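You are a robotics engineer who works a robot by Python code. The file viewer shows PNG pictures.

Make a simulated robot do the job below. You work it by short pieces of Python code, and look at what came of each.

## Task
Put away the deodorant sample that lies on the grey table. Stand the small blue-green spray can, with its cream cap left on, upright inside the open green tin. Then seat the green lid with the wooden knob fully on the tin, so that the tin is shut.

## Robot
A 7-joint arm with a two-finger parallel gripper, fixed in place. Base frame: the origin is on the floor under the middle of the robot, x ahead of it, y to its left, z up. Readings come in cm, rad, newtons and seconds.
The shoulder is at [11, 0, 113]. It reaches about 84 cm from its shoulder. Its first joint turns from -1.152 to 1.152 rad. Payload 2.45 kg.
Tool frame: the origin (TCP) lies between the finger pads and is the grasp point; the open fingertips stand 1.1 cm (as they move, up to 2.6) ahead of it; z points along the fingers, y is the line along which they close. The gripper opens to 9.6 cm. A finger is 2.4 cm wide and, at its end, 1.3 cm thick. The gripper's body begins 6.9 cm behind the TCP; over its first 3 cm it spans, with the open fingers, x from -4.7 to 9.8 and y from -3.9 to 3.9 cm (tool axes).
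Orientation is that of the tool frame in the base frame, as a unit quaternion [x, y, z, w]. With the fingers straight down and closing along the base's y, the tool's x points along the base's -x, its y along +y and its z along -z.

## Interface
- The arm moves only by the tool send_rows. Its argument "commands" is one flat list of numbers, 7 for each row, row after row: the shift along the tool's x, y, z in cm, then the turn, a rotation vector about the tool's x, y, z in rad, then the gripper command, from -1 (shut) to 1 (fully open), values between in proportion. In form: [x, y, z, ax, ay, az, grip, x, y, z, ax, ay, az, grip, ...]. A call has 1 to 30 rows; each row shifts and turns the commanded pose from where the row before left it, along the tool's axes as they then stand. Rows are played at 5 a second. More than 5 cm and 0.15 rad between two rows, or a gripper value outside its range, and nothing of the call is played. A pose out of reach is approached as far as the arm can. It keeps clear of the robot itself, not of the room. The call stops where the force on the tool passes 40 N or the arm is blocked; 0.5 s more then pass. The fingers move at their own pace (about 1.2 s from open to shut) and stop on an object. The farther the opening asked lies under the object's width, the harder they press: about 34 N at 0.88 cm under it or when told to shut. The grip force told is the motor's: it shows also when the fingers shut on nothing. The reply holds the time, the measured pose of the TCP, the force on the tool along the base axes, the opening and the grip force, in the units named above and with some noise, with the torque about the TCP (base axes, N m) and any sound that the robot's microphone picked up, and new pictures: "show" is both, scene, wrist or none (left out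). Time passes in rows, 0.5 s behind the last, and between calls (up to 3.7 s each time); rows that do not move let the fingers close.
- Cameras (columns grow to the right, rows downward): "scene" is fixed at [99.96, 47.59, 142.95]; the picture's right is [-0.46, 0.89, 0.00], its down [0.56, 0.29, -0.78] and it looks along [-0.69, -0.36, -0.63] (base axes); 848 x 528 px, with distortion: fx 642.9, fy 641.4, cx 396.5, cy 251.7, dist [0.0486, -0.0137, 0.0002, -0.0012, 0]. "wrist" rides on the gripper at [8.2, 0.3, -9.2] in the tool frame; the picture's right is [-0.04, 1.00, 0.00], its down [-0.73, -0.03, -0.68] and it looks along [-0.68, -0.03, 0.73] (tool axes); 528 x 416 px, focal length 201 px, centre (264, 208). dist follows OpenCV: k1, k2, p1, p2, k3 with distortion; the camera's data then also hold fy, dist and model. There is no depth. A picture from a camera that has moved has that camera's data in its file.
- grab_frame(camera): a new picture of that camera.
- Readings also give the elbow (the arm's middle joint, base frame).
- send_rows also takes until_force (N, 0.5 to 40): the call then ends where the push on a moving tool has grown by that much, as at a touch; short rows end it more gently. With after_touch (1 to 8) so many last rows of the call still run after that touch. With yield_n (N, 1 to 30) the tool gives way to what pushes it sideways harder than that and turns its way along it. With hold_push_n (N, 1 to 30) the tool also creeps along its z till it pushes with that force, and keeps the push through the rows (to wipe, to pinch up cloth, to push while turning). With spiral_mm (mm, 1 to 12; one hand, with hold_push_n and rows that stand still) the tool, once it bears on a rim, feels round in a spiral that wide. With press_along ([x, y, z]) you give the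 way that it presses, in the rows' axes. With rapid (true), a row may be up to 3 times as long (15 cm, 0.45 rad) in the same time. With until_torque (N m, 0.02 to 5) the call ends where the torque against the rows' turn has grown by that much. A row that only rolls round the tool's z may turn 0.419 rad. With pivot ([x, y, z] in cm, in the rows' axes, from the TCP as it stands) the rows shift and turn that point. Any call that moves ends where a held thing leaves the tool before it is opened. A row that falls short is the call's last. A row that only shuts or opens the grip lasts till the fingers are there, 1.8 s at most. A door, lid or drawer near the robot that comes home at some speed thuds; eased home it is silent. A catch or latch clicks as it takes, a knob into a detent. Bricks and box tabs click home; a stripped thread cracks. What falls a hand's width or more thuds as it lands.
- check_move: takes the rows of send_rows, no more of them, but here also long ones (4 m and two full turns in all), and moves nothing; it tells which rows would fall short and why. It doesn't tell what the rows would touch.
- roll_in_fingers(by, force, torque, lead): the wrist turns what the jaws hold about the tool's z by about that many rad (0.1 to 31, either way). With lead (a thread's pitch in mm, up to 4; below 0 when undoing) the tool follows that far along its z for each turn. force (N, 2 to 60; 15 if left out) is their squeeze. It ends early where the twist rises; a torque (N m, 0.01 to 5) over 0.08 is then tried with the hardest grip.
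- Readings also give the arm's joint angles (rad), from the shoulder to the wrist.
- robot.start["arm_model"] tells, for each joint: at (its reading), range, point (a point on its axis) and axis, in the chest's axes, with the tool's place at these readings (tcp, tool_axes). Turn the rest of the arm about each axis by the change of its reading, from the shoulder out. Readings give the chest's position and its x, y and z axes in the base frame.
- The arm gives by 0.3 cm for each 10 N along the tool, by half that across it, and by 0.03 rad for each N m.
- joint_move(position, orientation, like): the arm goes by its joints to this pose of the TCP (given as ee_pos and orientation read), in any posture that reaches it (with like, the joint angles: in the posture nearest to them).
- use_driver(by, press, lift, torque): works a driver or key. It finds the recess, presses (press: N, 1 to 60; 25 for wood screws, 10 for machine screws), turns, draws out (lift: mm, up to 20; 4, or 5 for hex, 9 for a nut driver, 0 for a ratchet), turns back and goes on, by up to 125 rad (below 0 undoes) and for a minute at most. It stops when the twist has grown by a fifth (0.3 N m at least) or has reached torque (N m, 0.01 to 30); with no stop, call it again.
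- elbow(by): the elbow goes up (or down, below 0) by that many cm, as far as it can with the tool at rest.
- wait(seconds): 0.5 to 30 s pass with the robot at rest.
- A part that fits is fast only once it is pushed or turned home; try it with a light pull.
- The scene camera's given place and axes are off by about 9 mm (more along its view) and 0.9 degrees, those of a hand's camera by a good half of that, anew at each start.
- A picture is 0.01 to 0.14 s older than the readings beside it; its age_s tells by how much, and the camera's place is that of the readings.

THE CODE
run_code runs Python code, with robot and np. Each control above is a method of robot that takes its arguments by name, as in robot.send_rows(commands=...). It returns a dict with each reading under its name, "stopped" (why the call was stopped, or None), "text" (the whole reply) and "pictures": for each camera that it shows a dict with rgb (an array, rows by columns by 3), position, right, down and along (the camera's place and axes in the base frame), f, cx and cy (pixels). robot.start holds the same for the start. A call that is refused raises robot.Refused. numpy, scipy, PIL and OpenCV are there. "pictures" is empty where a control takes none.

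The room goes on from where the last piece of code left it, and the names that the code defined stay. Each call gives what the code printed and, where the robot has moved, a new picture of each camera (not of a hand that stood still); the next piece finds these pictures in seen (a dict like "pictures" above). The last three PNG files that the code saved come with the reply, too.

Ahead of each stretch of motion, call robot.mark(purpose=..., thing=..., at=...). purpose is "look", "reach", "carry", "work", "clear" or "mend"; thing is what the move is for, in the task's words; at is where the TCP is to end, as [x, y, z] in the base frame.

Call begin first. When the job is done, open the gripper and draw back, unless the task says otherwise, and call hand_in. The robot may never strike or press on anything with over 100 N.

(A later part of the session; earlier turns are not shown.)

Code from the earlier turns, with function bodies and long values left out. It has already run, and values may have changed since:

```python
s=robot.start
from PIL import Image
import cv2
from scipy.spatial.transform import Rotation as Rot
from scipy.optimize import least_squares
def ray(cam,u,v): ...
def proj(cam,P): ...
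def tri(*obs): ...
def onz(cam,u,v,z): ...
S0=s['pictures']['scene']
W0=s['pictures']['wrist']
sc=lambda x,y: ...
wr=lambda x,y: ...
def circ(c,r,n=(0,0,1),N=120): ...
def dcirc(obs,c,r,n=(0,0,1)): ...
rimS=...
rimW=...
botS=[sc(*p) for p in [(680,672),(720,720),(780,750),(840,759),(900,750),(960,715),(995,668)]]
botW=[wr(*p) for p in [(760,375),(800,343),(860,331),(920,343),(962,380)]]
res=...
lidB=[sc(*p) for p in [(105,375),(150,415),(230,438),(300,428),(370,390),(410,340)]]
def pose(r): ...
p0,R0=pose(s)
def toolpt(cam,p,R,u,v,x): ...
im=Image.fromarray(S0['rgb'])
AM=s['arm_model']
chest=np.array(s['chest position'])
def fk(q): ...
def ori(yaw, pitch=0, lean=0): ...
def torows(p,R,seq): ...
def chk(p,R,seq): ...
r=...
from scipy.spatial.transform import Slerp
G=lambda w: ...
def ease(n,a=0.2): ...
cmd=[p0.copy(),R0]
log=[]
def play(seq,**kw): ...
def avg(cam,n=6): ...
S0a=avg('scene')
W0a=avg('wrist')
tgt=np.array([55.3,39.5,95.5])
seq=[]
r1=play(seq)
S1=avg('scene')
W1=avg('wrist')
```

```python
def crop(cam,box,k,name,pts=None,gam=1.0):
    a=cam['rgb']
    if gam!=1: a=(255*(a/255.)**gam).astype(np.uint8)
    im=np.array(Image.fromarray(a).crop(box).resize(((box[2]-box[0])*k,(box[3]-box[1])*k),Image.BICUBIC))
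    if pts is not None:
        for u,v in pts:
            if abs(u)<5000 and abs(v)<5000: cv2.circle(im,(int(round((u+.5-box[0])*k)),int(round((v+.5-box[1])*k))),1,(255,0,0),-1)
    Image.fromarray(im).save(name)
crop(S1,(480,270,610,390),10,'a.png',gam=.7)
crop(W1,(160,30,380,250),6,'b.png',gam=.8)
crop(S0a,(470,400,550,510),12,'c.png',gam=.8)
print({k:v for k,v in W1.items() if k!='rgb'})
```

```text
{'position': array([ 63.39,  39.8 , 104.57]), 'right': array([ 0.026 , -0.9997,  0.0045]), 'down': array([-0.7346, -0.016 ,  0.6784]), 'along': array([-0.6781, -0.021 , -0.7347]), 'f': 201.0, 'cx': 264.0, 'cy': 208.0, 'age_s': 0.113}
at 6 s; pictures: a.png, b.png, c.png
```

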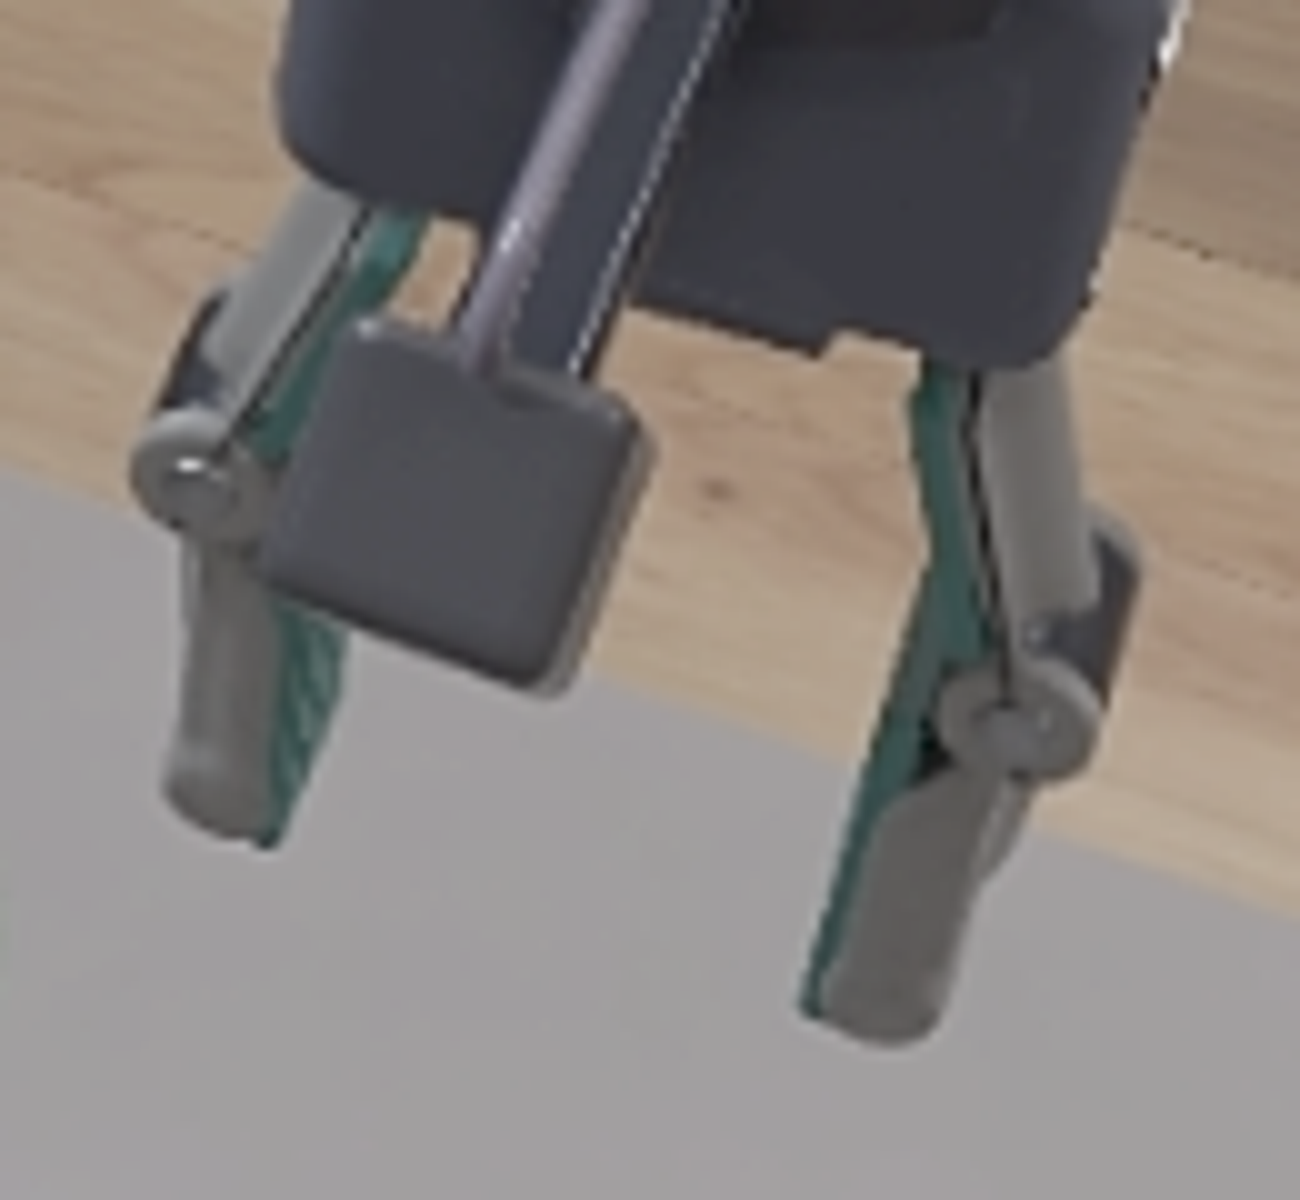

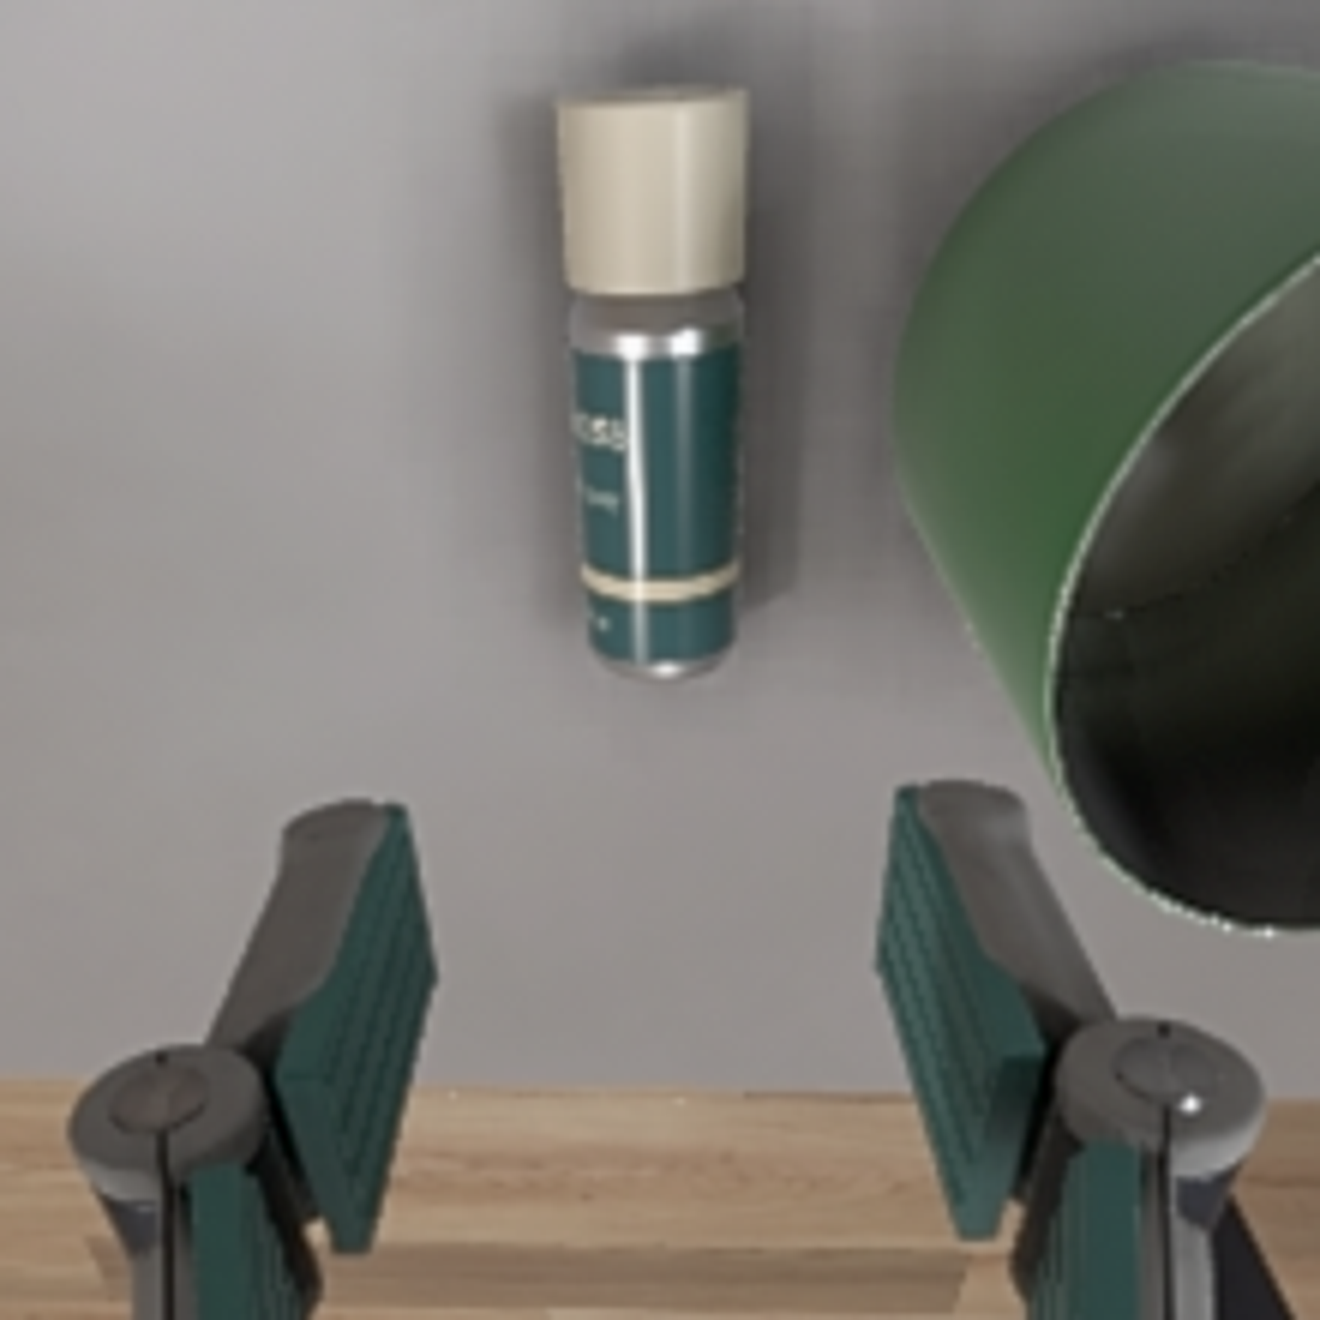

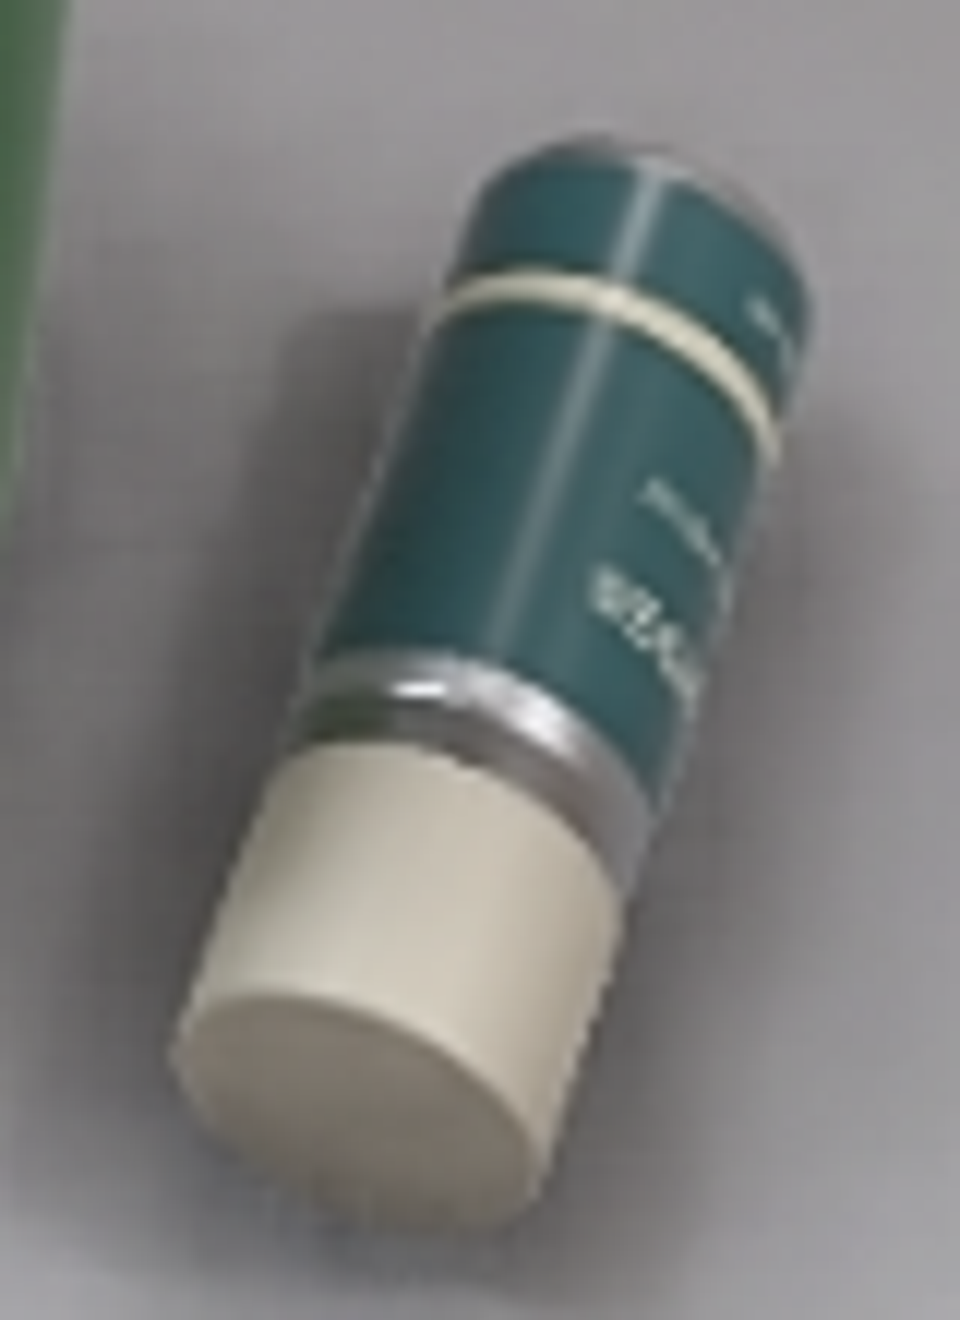

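```python
p1,R1=pose(r1)
def px(box,k): return lambda x,y:(box[0]+x/k-.5,box[1]+y/k-.5)
views={'W0':(W0a,p0,R0),'W1':(W1,p1,R1)}
def cams(P):
    out={}
    d=P['dS'];Q=Rot.from_rotvec(d[3:]);c={k:v for k,v in S0.items() if k!='rgb'}
    c['position']=S0['position']+d[:3]
    for k in('right','down','along'): c[k]=Q.apply(S0[k])
    out['S']=c
    for n,(W,p,R) in views.items(): out[n]=wcorr(W,R,P)
    return out
def wcorr(W,R,P):
    d=P['dW'];Q=Rot.from_rotvec(R.apply(d[3:]));c=dict(W)
    c['position']=W['position']+R.apply(d[:3])
    for k in('right','down','along'): c[k]=Q.apply(W[k])
    return c
def dcurve(cam,C,pts):
    # signed pixel distance from points to projected polyline
    U=proj(cam,C);pts=np.array(pts,float);A=U[:-1];D=U[1:]-A;L=np.linalg.norm(D,axis=1)+1e-9
    rel=pts[:,None]-A[None];t=np.clip((rel*D).sum(-1)/L**2,0,1)
    dd=np.linalg.norm(rel-t[...,None]*D,axis=-1);i=dd.argmin(1);j=np.arange(len(pts))
    return dd[j,i]*np.sign(D[i,0]*rel[j,i,1]-D[i,1]*rel[j,i,0])
def dsil(cam,c,a,r,pts):
    out=[]
    for u,v in pts:
        o,d=ray(cam,u,v);n=np.cross(d,a);n/=np.linalg.norm(n)
        out.append((abs((c-o)@n)-r)*cam['f']/abs((c-o)@cam['along']))
    return np.array(out)
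A_=px((480,270),10);B_=px((160,30),6);C_=px((470,400),12);F3=px((0,0),3);T8=px((480,0),8)
L=lambda f,l:[f(*p) for p in l]
rimO={'S':[o[1:] for o in rimS],'W0':[o[1:] for o in rimW],'W1':L(F3,[(1006,440),(1025,355),(1080,272),(1170,200),(1250,165),(1320,156),(1390,178),(1430,230),(1438,290),(1415,370),(1360,443),(1280,507),(1200,544),(1120,555),(1050,537),(1015,492)])}
botO={'S':[o[1:] for o in botS],'W0':[o[1:] for o in botW],'W1':L(B_,[(893,400),(910,310),(960,215),(1040,128),(1120,78)])}
band={'S':L(C_,[(460,298),(530,285),(615,298),(700,350),(755,415)]),'W1':L(B_,[(595,582),(660,591),(725,578)]),'W0':[wr(1110,403)[1:]]}
lab={'S':L(C_,[(340,660),(430,645),(520,675),(600,735)]),'W1':L(B_,[(590,355),(660,358),(725,350)])}
capb={'S':L(C_,[(310,748),(390,742),(480,770),(570,835)]),'W1':L(B_,[(585,293),(655,294),(725,286)])}
capt={'S':L(C_,[(175,1055),(215,1005),(300,992),(420,1030),(510,1105),(540,1170),(490,1225),(400,1225),(280,1180),(200,1110)]),'W1':L(B_,[(580,103),(655,102),(725,97)])}
cbot={'S':L(C_,[(590,135),(680,155),(770,215)]),'W1':L(B_,[(660,680)])}
silb={'S':L(C_,[(425,320),(370,490),(315,650),(785,430),(725,620),(670,790)]),'W1':L(B_,[(570,350),(578,500),(586,630),(745,340),(742,500),(737,620)])}
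silc={'S':L(C_,[(260,785),(195,980),(615,950),(560,1130)]),'W1':L(B_,[(558,120),(566,270),(749,110),(745,270)])}
edge={'W1':L(F3,[(60,622),(400,627),(800,635),(1200,643),(1450,647)]),'W0':L(F3,[(400,329),(800,311),(1200,293),(1550,277)]),'S':L(px((0,0),2),[(700,543),(900,610),(1300,750),(1650,875)])}
corner={'S':(276.3,245.8),'W0':F3(286,334),'W1':F3(1503,647)}
# gripper points: (name, view, pose, side, pixel)
gp=[('pin1','S',1,1,A_(195,485)),('pin1','S',1,-1,A_(1012,730)),('pin1','W1',1,-1,B_(157,1096)),('pin1','W1',1,1,B_(1165,1068)),
    ('tip1','S',1,1,A_(275,848)),('tip1','S',1,-1,A_(800,1012)),('tip1','W1',1,-1,B_(404,804)),('tip1','W1',1,1,B_(897,788)),
    ('far1','W1',1,-1,B_(438,975)),('far1','W1',1,1,B_(876,962)),
    ('pin0','W0',0,-1,F3(378,708)),('pin0','W0',0,1,F3(1260,686)),('pinb0','S',0,1,T8(1122,95)),
    ('tip0','W0',0,-1,F3(560,531)),('tip0','W0',0,1,F3(1056,514)),('far0','W0',0,-1,F3(593,617)),('far0','W0',0,1,F3(1029,603)),('far0','S',0,-1,T8(268,318)),('far0','S',0,1,T8(953,438))]
poses={0:(p0,R0),1:(p1,R1)}
P0=dict(dS=np.zeros(6),dW=np.zeros(6),zt=[76.2],tin=[55.7,29,89.5,5.15],can=[50.3,38.95,0.07,1.75,1.75],cs=[2,6.3,7.2,10],corner=[34.5,-8.2,0],g=[1.35,1.4,-3.4,-2.2,1.1,1.1,2.4])
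def pack(P): return np.concatenate([np.array(v,float) for v in P.values()])
def unpack(x,P):
    o={};i=0
    for k,v in P.items(): o[k]=x[i:i+len(v)];i+=len(v)
    return o
def base_res(P,C):
    R={}
    R['prior']=np.r_[P['dS'][:3]/.7,P['dS'][3:]/.011,P['dW'][:3]/.35,P['dW'][3:]/.006]*.6
    t=P['tin'];zt=P['zt'][0]
    R['rim']=np.concatenate([dcurve(C[k],circ(t[:3],t[3]),v) for k,v in rimO.items()])
    R['bot']=np.concatenate([dcurve(C[k],circ([t[0],t[1],zt+.05],t[3]+.03),v) for k,v in botO.items()])*.7
    c=P['can'];a=np.array([np.cos(c[2]),np.sin(c[2]),0]);b=np.array([c[0],c[1],zt+c[3]])
    for nm,O,sx,rr in [('band',band,P['cs'][0],c[3]),('lab',lab,P['cs'][1],c[3]),('capb',capb,P['cs'][2],c[4]),('capt',capt,P['cs'][3],c[4]),('cbot',cbot,0,c[3]-.1)]:
        R[nm]=np.concatenate([dcurve(C[k],circ(b+a*sx,rr,a),v) for k,v in O.items()])
    R['sil']=np.concatenate([dsil(C[k],b+4*a,a,c[3],v) for k,v in silb.items()]+[dsil(C[k],b+8.5*a,a,c[4],v) for k,v in silc.items()])
    co=P['corner'];cp=np.array([co[0],co[1],zt])
    R['corner']=np.concatenate([proj(C[k],cp)[0]-v for k,v in corner.items()])*.5
    E=cp+np.outer(np.linspace(-5,110,40),[np.sin(co[2]),np.cos(co[2]),0])
    R['edge']=np.concatenate([dcurve(C[k],E,v) for k,v in edge.items()])*.7
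    g=P['g'];o=[]
    for nm,v,i,sd,uv in gp:
        h=[4.8,5.17/2][i]
        q={'pin':[g[0],sd*(h+g[1]),g[2+i]],'pinb':[-g[0],sd*(h+g[1]),g[2+i]],'tip':[g[4],sd*h,g[5+i]],'far':[-g[4],sd*h,g[5+i]]}[nm[:-1]]
        o.append(proj(C[v],poses[i][0]+poses[i][1].apply(q))[0]-uv)
    R['grip']=np.concatenate(o)
    R['gprior']=np.array([(g[5]-1.1)/.1,((g[6]-g[5])-(g[3]-g[2]))/.05])
    return R
def solve(P0,fn):
    f=lambda x:np.concatenate(list(fn(unpack(x,P0),cams(unpack(x,P0))).values()))
    r=least_squares(f,pack(P0),loss='soft_l1',f_scale=1.,x_scale='jac',max_nfev=60)
    P=unpack(r.x,P0);sd=unpack(np.sqrt(np.diag(np.linalg.pinv(r.jac.T@r.jac)))*.6,P0)
    for k in P: print(k,P[k].round(3),'+-',sd[k].round(3))
    for k,v in fn(P,cams(P)).items(): print(k,'rms',np.sqrt((v**2).mean()).round(2),'max',abs(v).max().round(2))
    return P
np.set_printoptions(suppress=True,linewidth=160)
P=solve(P0,base_res)
print(base_res(P,cams(P))['grip'].round(1))
C=cams(P)
for nm,uv,x in [('outL',B_(68,1130),1.2),('outR',B_(1266,1100),1.2)]: print(nm,toolpt(C['W1'],p1,R1,*uv,x))
```

```text
dS [ 0.25  -0.391 -1.006  0.002 -0.007  0.002] +- [0.125 0.198 0.259 0.002 0.003 0.002]
dW [-0.738 -0.172  0.04   0.002  0.012  0.001] +- [0.053 0.035 0.074 0.001 0.002 0.002]
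zt [75.01] +- [0.163]
tin [56.57  28.71  88.388  5.172] +- [0.04  0.045 0.1   0.021]
can [50.976 38.746  0.065  1.758  1.706] +- [0.062 0.042 0.005 0.021 0.021]
cs [ 2.023  6.409  7.447 10.196] +- [0.057 0.058 0.061 0.062]
corner [35.047 -9.398  0.   ] +- [0.12  0.196 0.002]
g [ 1.325  1.237 -3.596 -2.494  1.145  1.093  2.176] +- [0.061 0.037 0.083 0.093 0.019 0.059 0.07 ]
prior rms 0.59 max 1.26
rim rms 0.45 max 1.09
bot rms 0.22 max 0.62
band rms 0.17 max 0.32
lab rms 0.28 max 0.54
capb rms 0.26 max 0.48
capt rms 0.29 max 0.73
cbot rms 0.1 max 0.14
sil rms 0.28 max 0.49
corner rms 0.16 max 0.34
edge rms 0.35 max 0.69
grip rms 1.19 max 4.27
gprior rms 0.28 max 0.39
[ 0.4  0.5 -0.8  0.1 -0.4  0.2  3.3 -0.1  0.2 -0.3 -0.6 -0.3  0.4 -0.7  1.2 -0.9  0.  -0.1  0.9 -0.3 -0.3 -0.1 -4.3  0.2  0.  -0.1  0.8  0.3 -3.3  0.6 -0.1
  0.1 -2.5  0.6 -0.3 -0.3 -0.1 -0.4]
outL [ 1.2  -4.45 -2.69]
outR [ 1.2   4.36 -2.73]
at 6 s; pictures: none, as the robot has not moved
```

```python
P0b=dict(P);P0b['g2']=[4.8,2.585,6.3,3.8]
def res2(P,C):
    R=base_res(P,C)
    g=P['g'];g2=P['g2'];o=[]
    for nm,v,i,sd,uv in gp:
        h=g2[i]
        q={'pin':[g[0],sd*g2[2+i],g[2+i]],'pinb':[-g[0],sd*g2[2+i],g[2+i]],'tip':[g[4],sd*h,g[5+i]],'far':[-g[4],sd*h,g[5+i]]}[nm[:-1]]
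        o.append(proj(C[v],poses[i][0]+poses[i][1].apply(q))[0]-uv)
    R['grip']=np.concatenate(o)
    R['gprior']=np.array([(g[5]-1.1)/.2,((g[6]-g[5])-(g[3]-g[2]))/.1,g[1]-1.3,(g2[0]-4.8)/.3,(g2[1]-2.585)/.3])
    return R
P=solve(P0b,res2)
C=cams(P)
print(res2(P,C)['grip'].round(1))
for nm,uv,x in [('outL',B_(68,1130),1.2),('outR',B_(1266,1100),1.2)]: print(nm,toolpt(C['W1'],p1,R1,*uv,x))
# body width from the scene picture
Z=px((360,120),3)
for uv in [(733,372),(727,320),(738,200),(495,300),(478,345),(518,240),(790,70),(530,100)]:
    o,d=ray(C['S'],*Z(*uv));a=R1.apply([0,0,1]);n=np.cross(d,a);n/=np.linalg.norm(n)
    M=np.c_[d,-a,n];t=np.linalg.solve(M,p1-o);print(uv,'radius',round(t[2],2),'z',round(t[1],2))
print(onz(C['W1'],*F3(365,209),P['zt'][0]))
```

```text
dS [ 0.311 -0.399 -0.945  0.    -0.007 -0.   ] +- [0.128 0.197 0.271 0.002 0.003 0.003]
dW [-0.6   -0.161 -0.105  0.002  0.009  0.003] +- [0.063 0.033 0.124 0.001 0.002 0.002]
zt [75.112] +- [0.189]
tin [56.631 28.699 88.508  5.184] +- [0.043 0.044 0.14  0.021]
can [51.042 38.758  0.063  1.756  1.706] +- [0.064 0.042 0.005 0.021 0.021]
cs [ 2.019  6.41   7.45  10.202] +- [0.057 0.058 0.061 0.062]
corner [34.964 -9.452  0.003] +- [0.126 0.198 0.002]
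g [ 1.343  1.3   -3.657 -2.544  1.156  1.091  2.159] +- [0.076 0.6   0.132 0.139 0.019 0.113 0.121]
g2 [4.948 2.603 6.195 3.84 ] +- [0.039 0.026 0.067 0.039]
prior rms 0.52 max 1.03
rim rms 0.42 max 1.15
bot rms 0.24 max 0.47
band rms 0.19 max 0.37
lab rms 0.28 max 0.53
capb rms 0.29 max 0.52
capt rms 0.29 max 0.69
cbot rms 0.09 max 0.14
sil rms 0.26 max 0.53
corner rms 0.2 max 0.42
edge rms 0.27 max 0.48
grip rms 0.91 max 2.67
gprior rms 0.3 max 0.49
[ 0.2  0.4 -0.7 -0.1  0.6  0.4  2.3 -0.1  0.  -0.3 -0.5 -0.3  0.8 -0.3  0.9 -0.7  0.4  0.   0.8 -0.2 -1.2 -0.  -2.7 -0.1  0.7 -0.  -0.2  0.5 -1.9  0.4 -1.
  0.  -1.2  0.3 -2.3  0.   0.4  0.2]
outL [ 1.2  -4.55 -2.72]
outR [ 1.2   4.44 -2.77]
(733, 372) radius 3.66 z -13.08
(727, 320) radius 3.17 z -14.73
(738, 200) radius 2.7 z -18.51
(495, 300) radius -3.08 z -14.02
(478, 345) radius -3.36 z -12.37
(518, 240) radius -2.71 z -16.13
(790, 70) radius 3.15 z -22.47
(530, 100) radius -2.98 z -20.55
[58.47 57.19 75.11]
at 6 s; pictures: none, as the robot has not moved
```

```python
def line(tgt,Rt,g,n,a=0.3,g0=None,start=None):
    p,R=start or cmd;sl=Slerp([0,1],Rot.concatenate([R,Rt]));tgt=np.array(tgt,float)
    return [(p+(tgt-p)*u,sl(min(u,1)),g if g0 is None else g0+(g-g0)*u) for u in ease(n,a)]
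c=P['can'];a=np.array([np.cos(c[2]),np.sin(c[2]),0]);gpnt=np.array([c[0],c[1]+0.13,78.05])+5.2*a
print(gpnt)
seq=line(gpnt,ori(3.9),G(5.0),12)
r=chk(*cmd,seq)
if r.get('every row is in reach') is not None or 'every row is in reach' in r['text']:
    robot.mark(purpose='reach',thing='blue-green spray can',at=gpnt.round(2).tolist())
    r2=play(seq)
    S2=avg('scene',3);W2=avg('wrist',3);p2,R2=pose(r2)
    cw=wcorr(W2,R2,P);b=np.array([c[0],c[1],P['zt'][0]+c[3]])
    pts=np.concatenate([proj(cw,circ(b+a*sx,c[3],a,60)) for sx in [0,*P['cs']]]+[proj(cw,circ([*P['tin'][:2],P['zt'][0]],P['tin'][3]))])
    crop(W2,(100,40,500,340),4,'a.png',pts,.8)
    crop(S2,(380,300,620,528),5,'b.png',None,.8)
```

```text
[56.23185399 39.21293174 78.05      ]
every row is in reach
t: 8.7
ee_pos: [56.17, 39.11, 77.95]
orientation: [0.999, 0.032, 0.0, 0.001]
ft_force: [-0.2, 0.8, 0.1]
moment: [-0.01, 0.0, 0.02]
width: 5.17
grip_force: 0.0
joint angles: [-0.581, 1.58, 0.555, 0.524, -0.627, 1.127, -2.328]
elbow: [37.06, 18.84, 110.35]
joints allow a turn about the tool's z of: [5.585, -0.698]
chest position: [11.05, -0.04, 113.11]
chest axes: [[1.0, 0.0, 0.0], [0.0, 1.0, 0.0], [0.0, 0.0, 1.0]]
at 9 s; pictures: scene, wrist, a.png, b.png
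```

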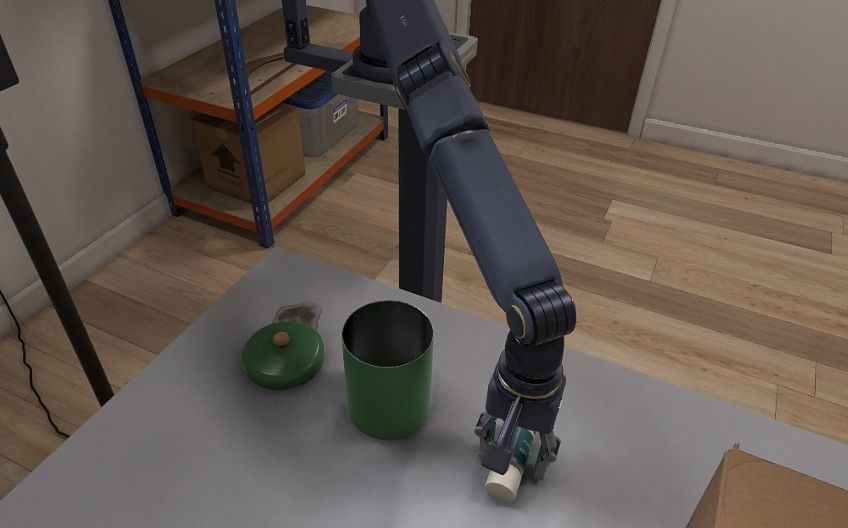

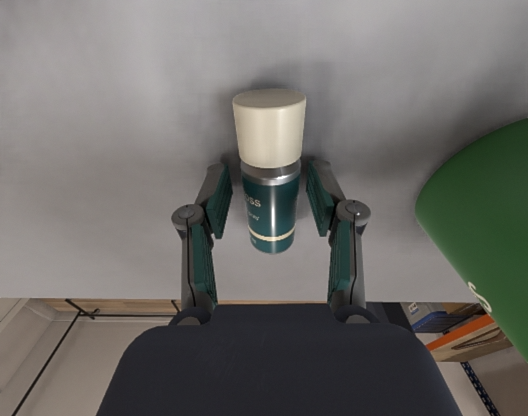

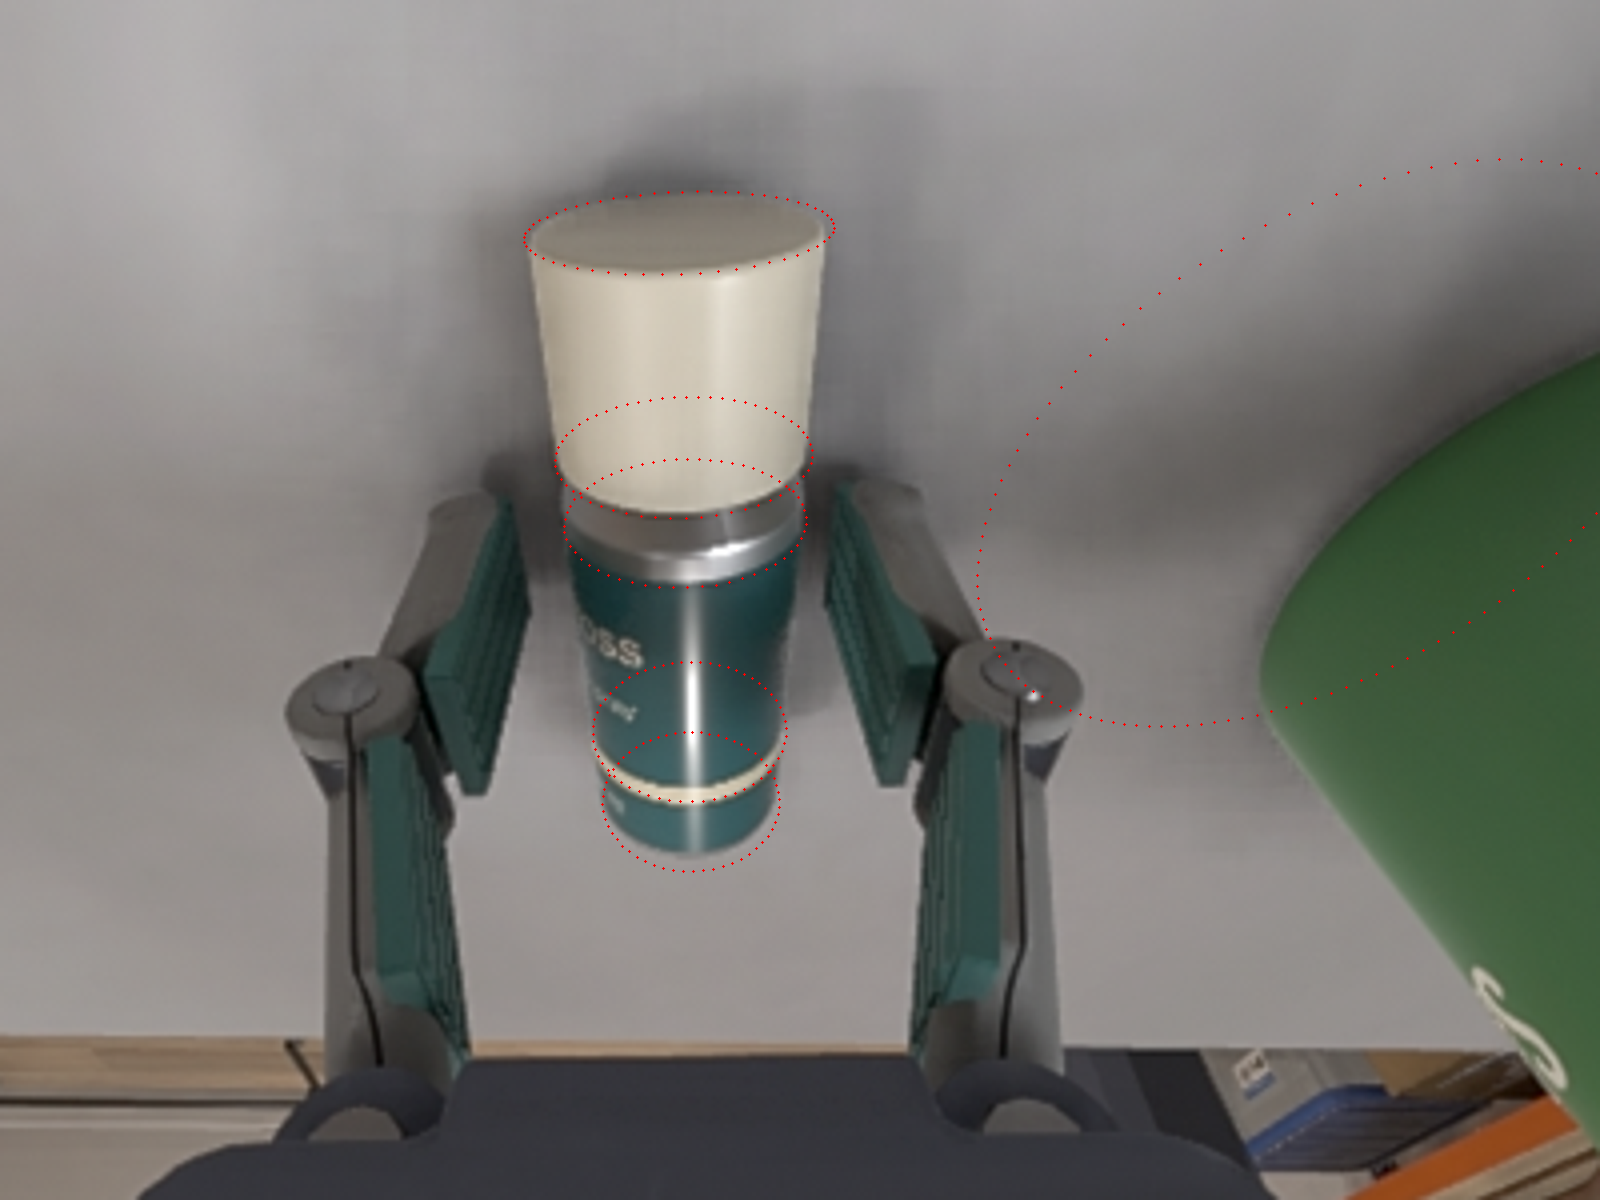

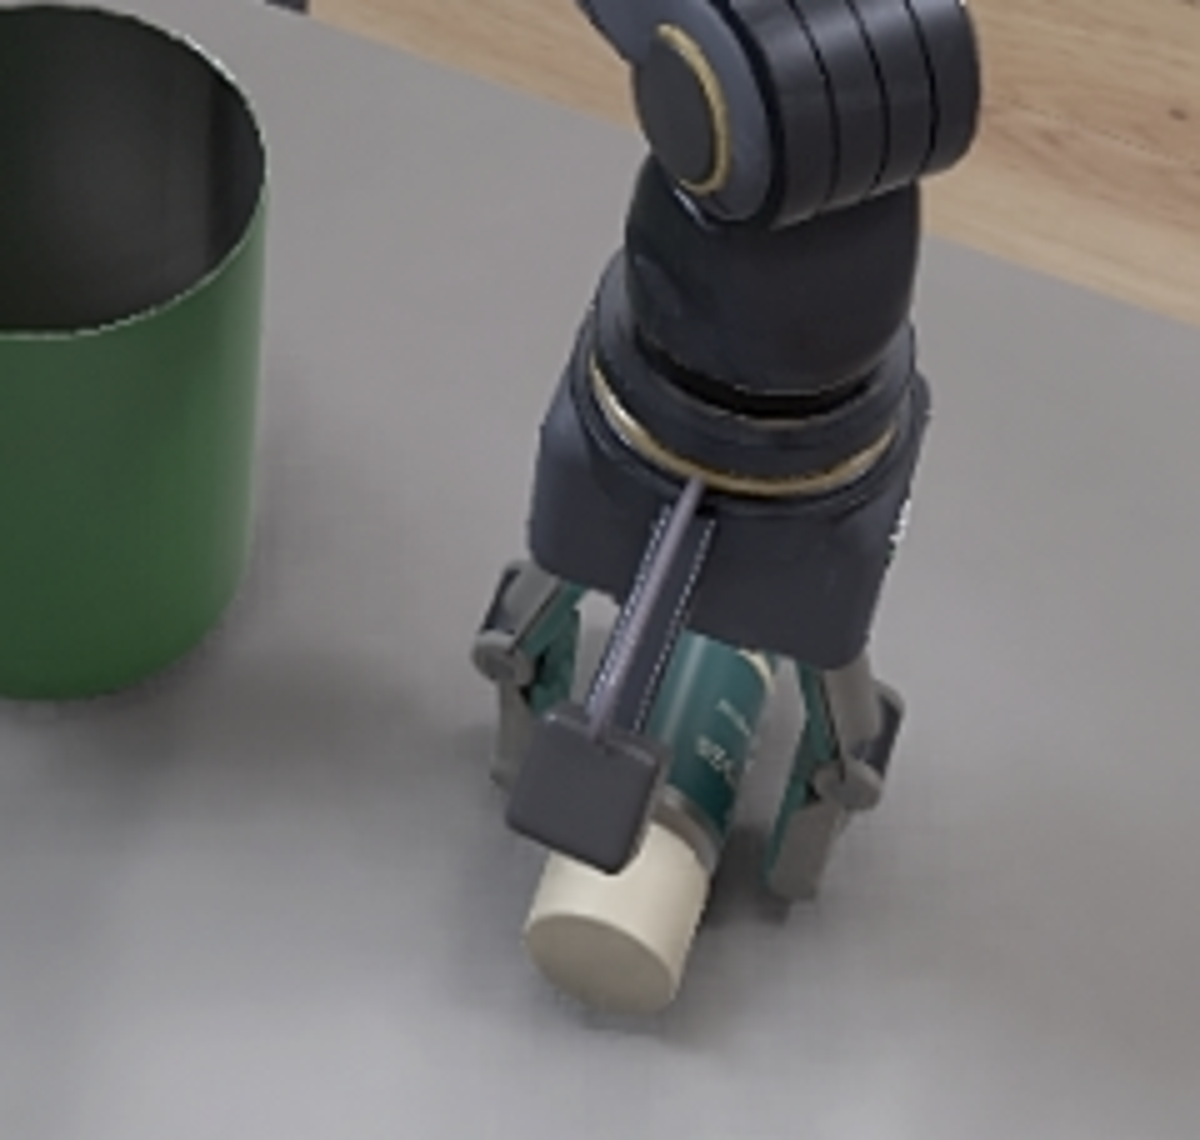

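```python
S2=avg('scene',4);W2=avg('wrist',4)
crop(S2,(320,280,460,450),7,'a.png',None,.8)
crop(W2,(0,0,528,416),3,'b.png',None,.8)
crop(W0a,(230,155,320,235),14,'c.png',None,.8)
print(onz(C['S'],388,334,88.5))
```

```text
[55.63 22.81 88.5 ]
at 9 s; pictures: a.png, b.png, c.png
```

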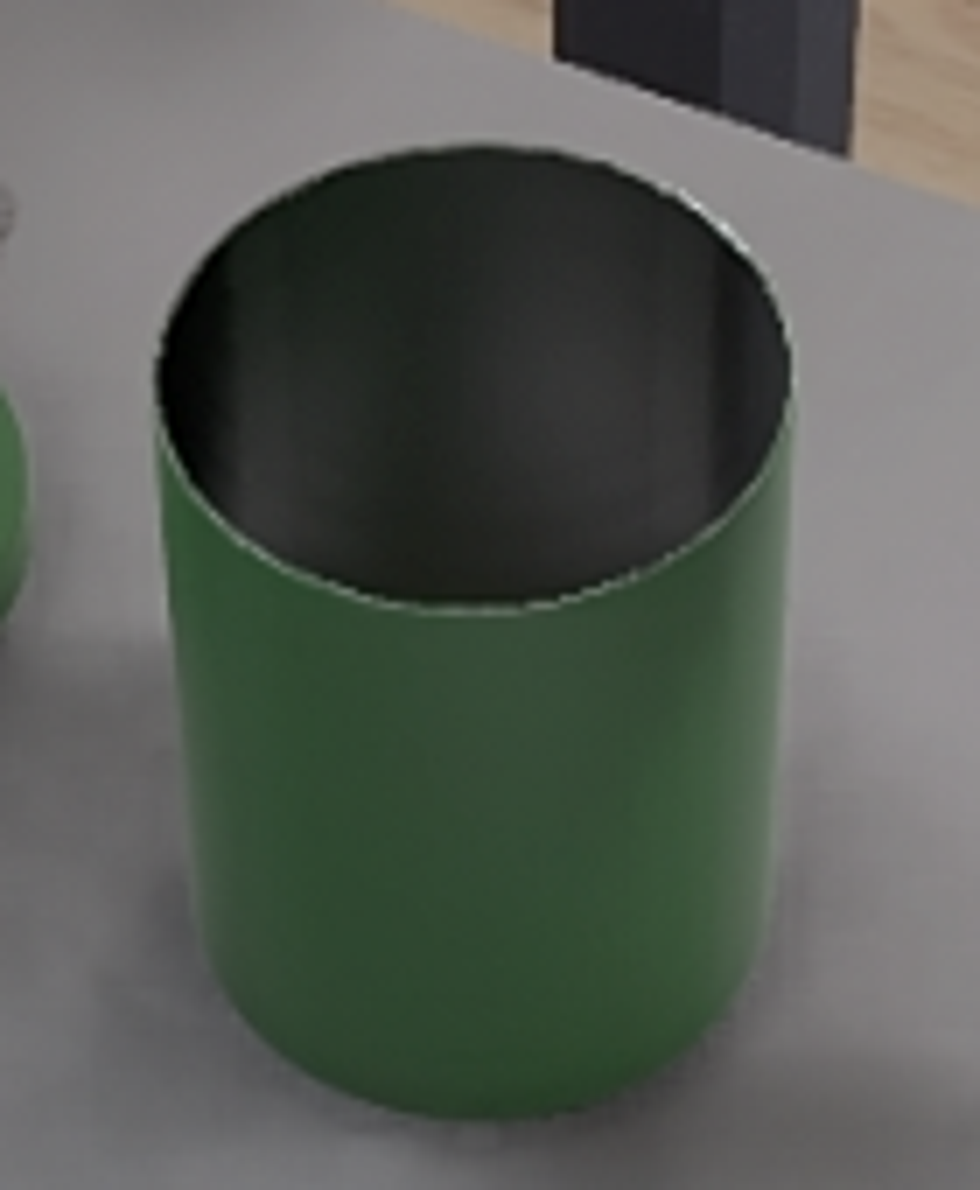

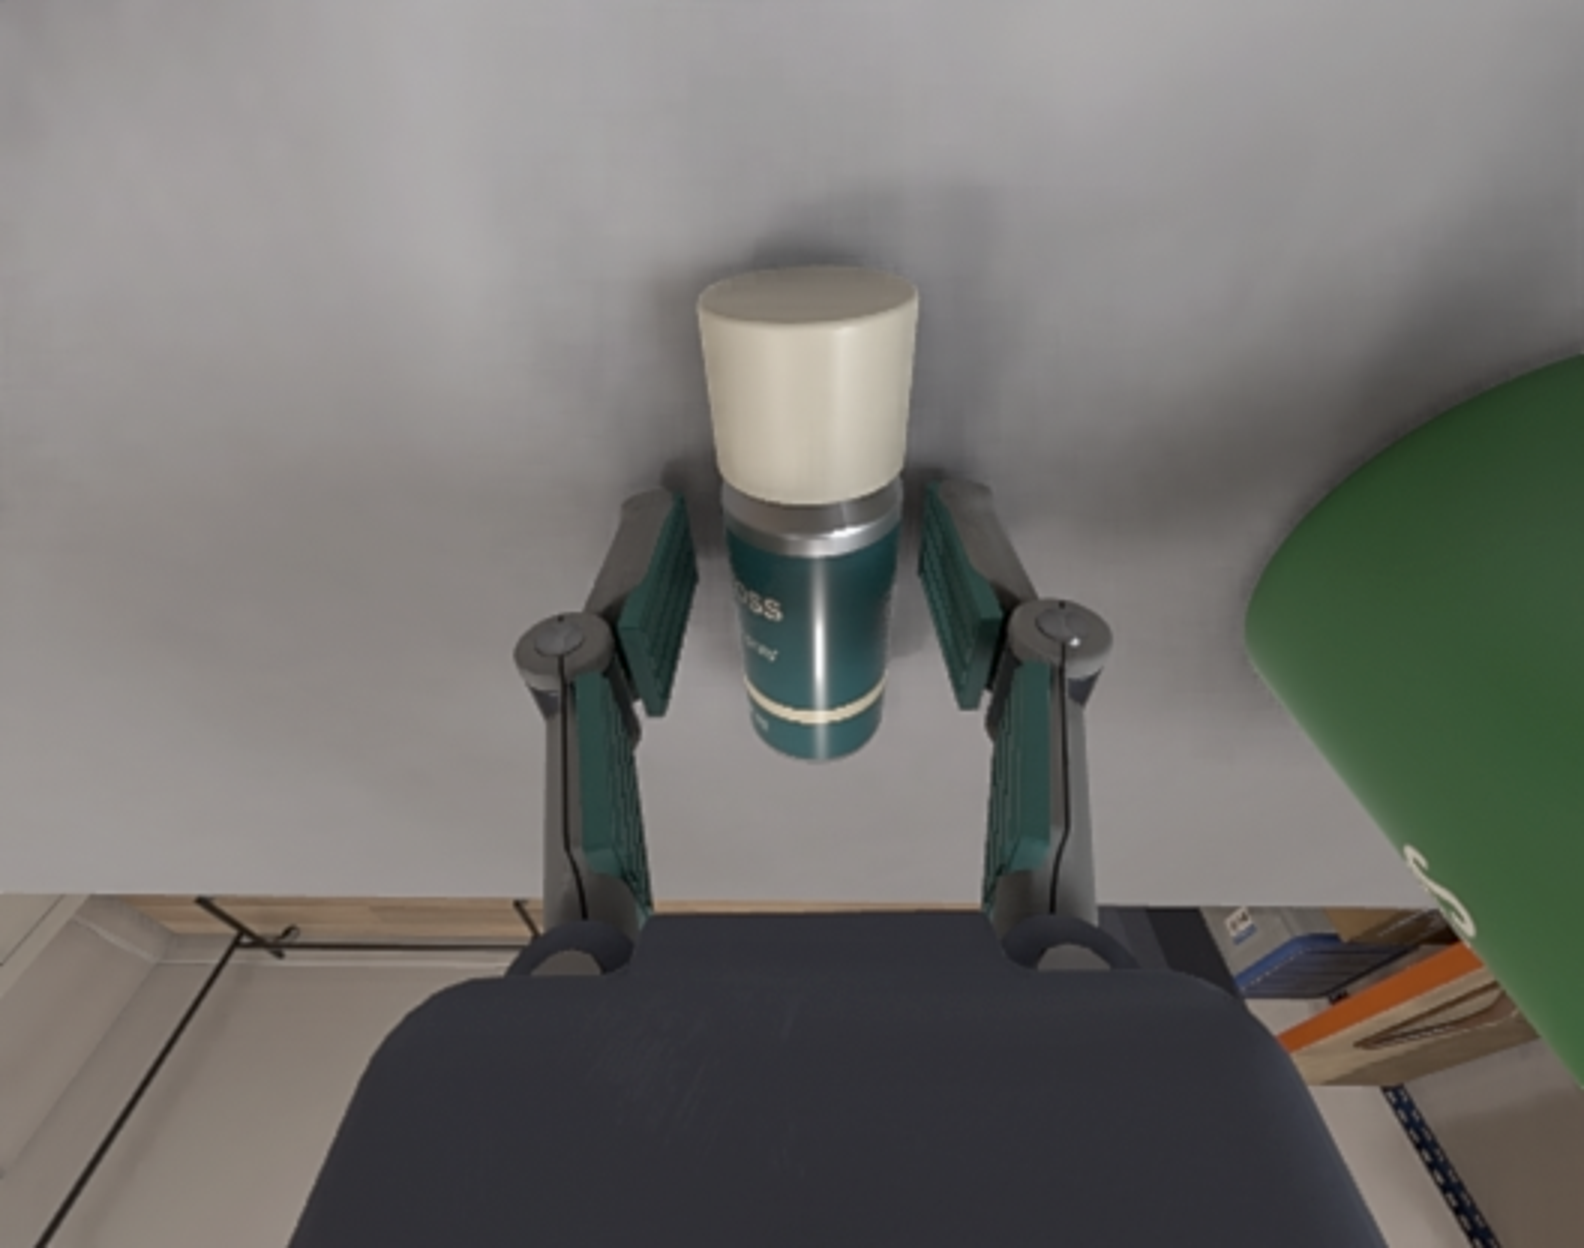

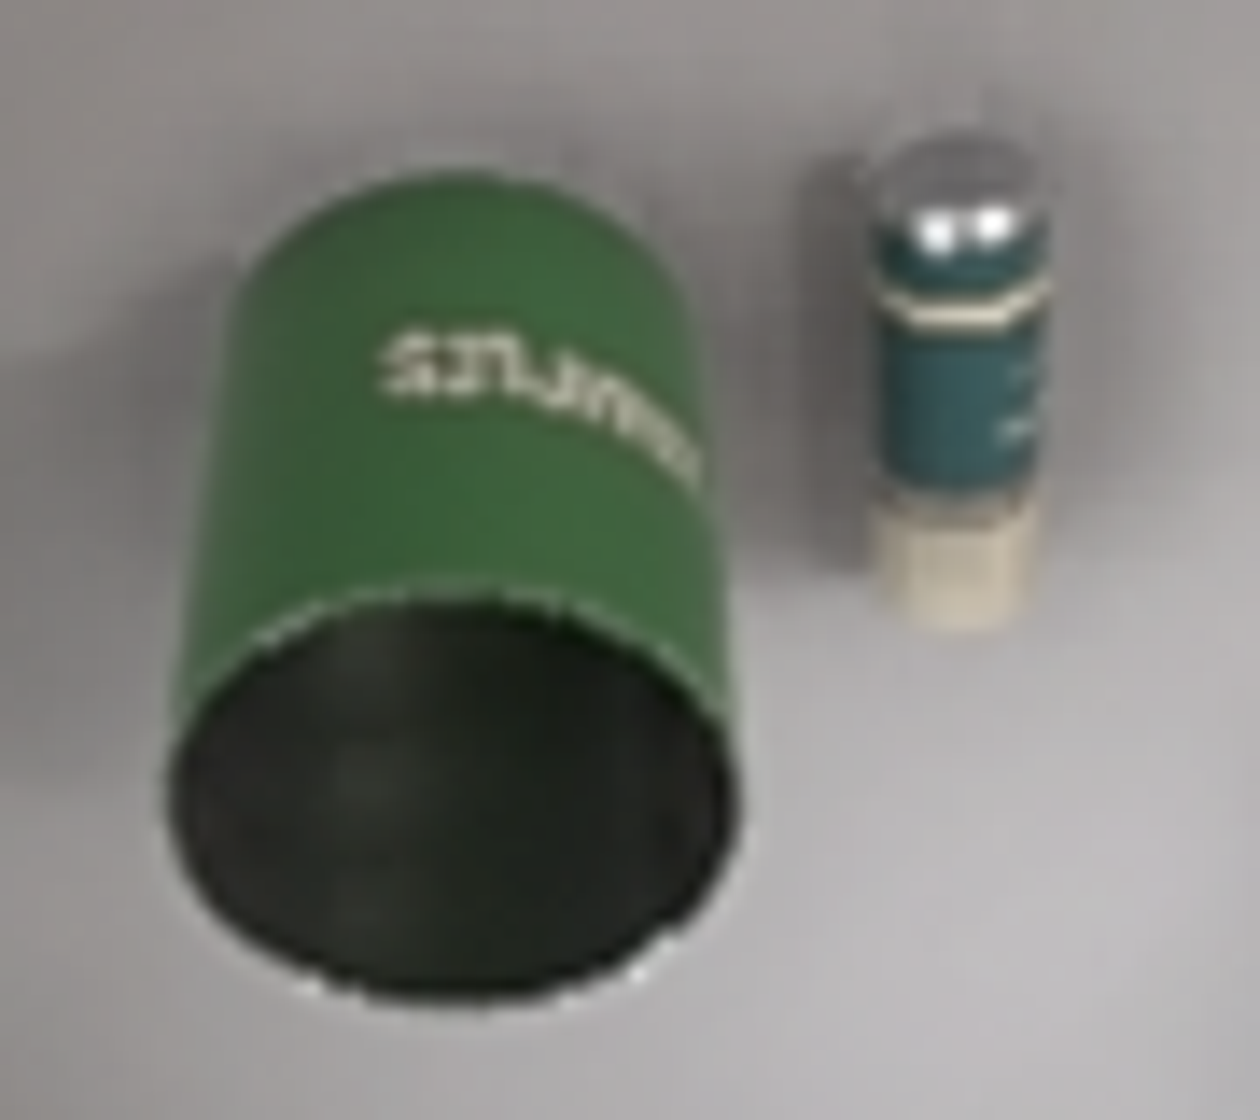

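```python
robot.mark(purpose='reach',thing='blue-green spray can',at=cmd[0].round(2).tolist())
gC=G(2.7)
r3=play([(cmd[0],cmd[1],gC)])
W3=avg('wrist',3);p3,R3=pose(r3)
crop(W3,(170,70,370,280),6,'a.png',None,.8)
```

```text
t: 9.7
ee_pos: [56.11, 39.11, 78.12]
orientation: [0.999, 0.032, 0.0, 0.001]
ft_force: [-0.5, 0.1, -0.9]
mean force: [0.04, -0.26, 0.09]
moment: [0.01, 0.02, 0.01]
width: 3.4
grip_force: 21.7
joint angles: [-0.579, 1.576, 0.555, 0.527, -0.627, 1.127, -2.328]
elbow: [37.15, 19.04, 110.62]
joints allow a turn about the tool's z of: [5.585, -0.698]
chest position: [11.05, -0.04, 113.11]
chest axes: [[1.0, 0.0, 0.0], [0.0, 1.0, 0.0], [0.0, 0.0, 1.0]]
at 10 s; pictures: scene, wrist, a.png
```

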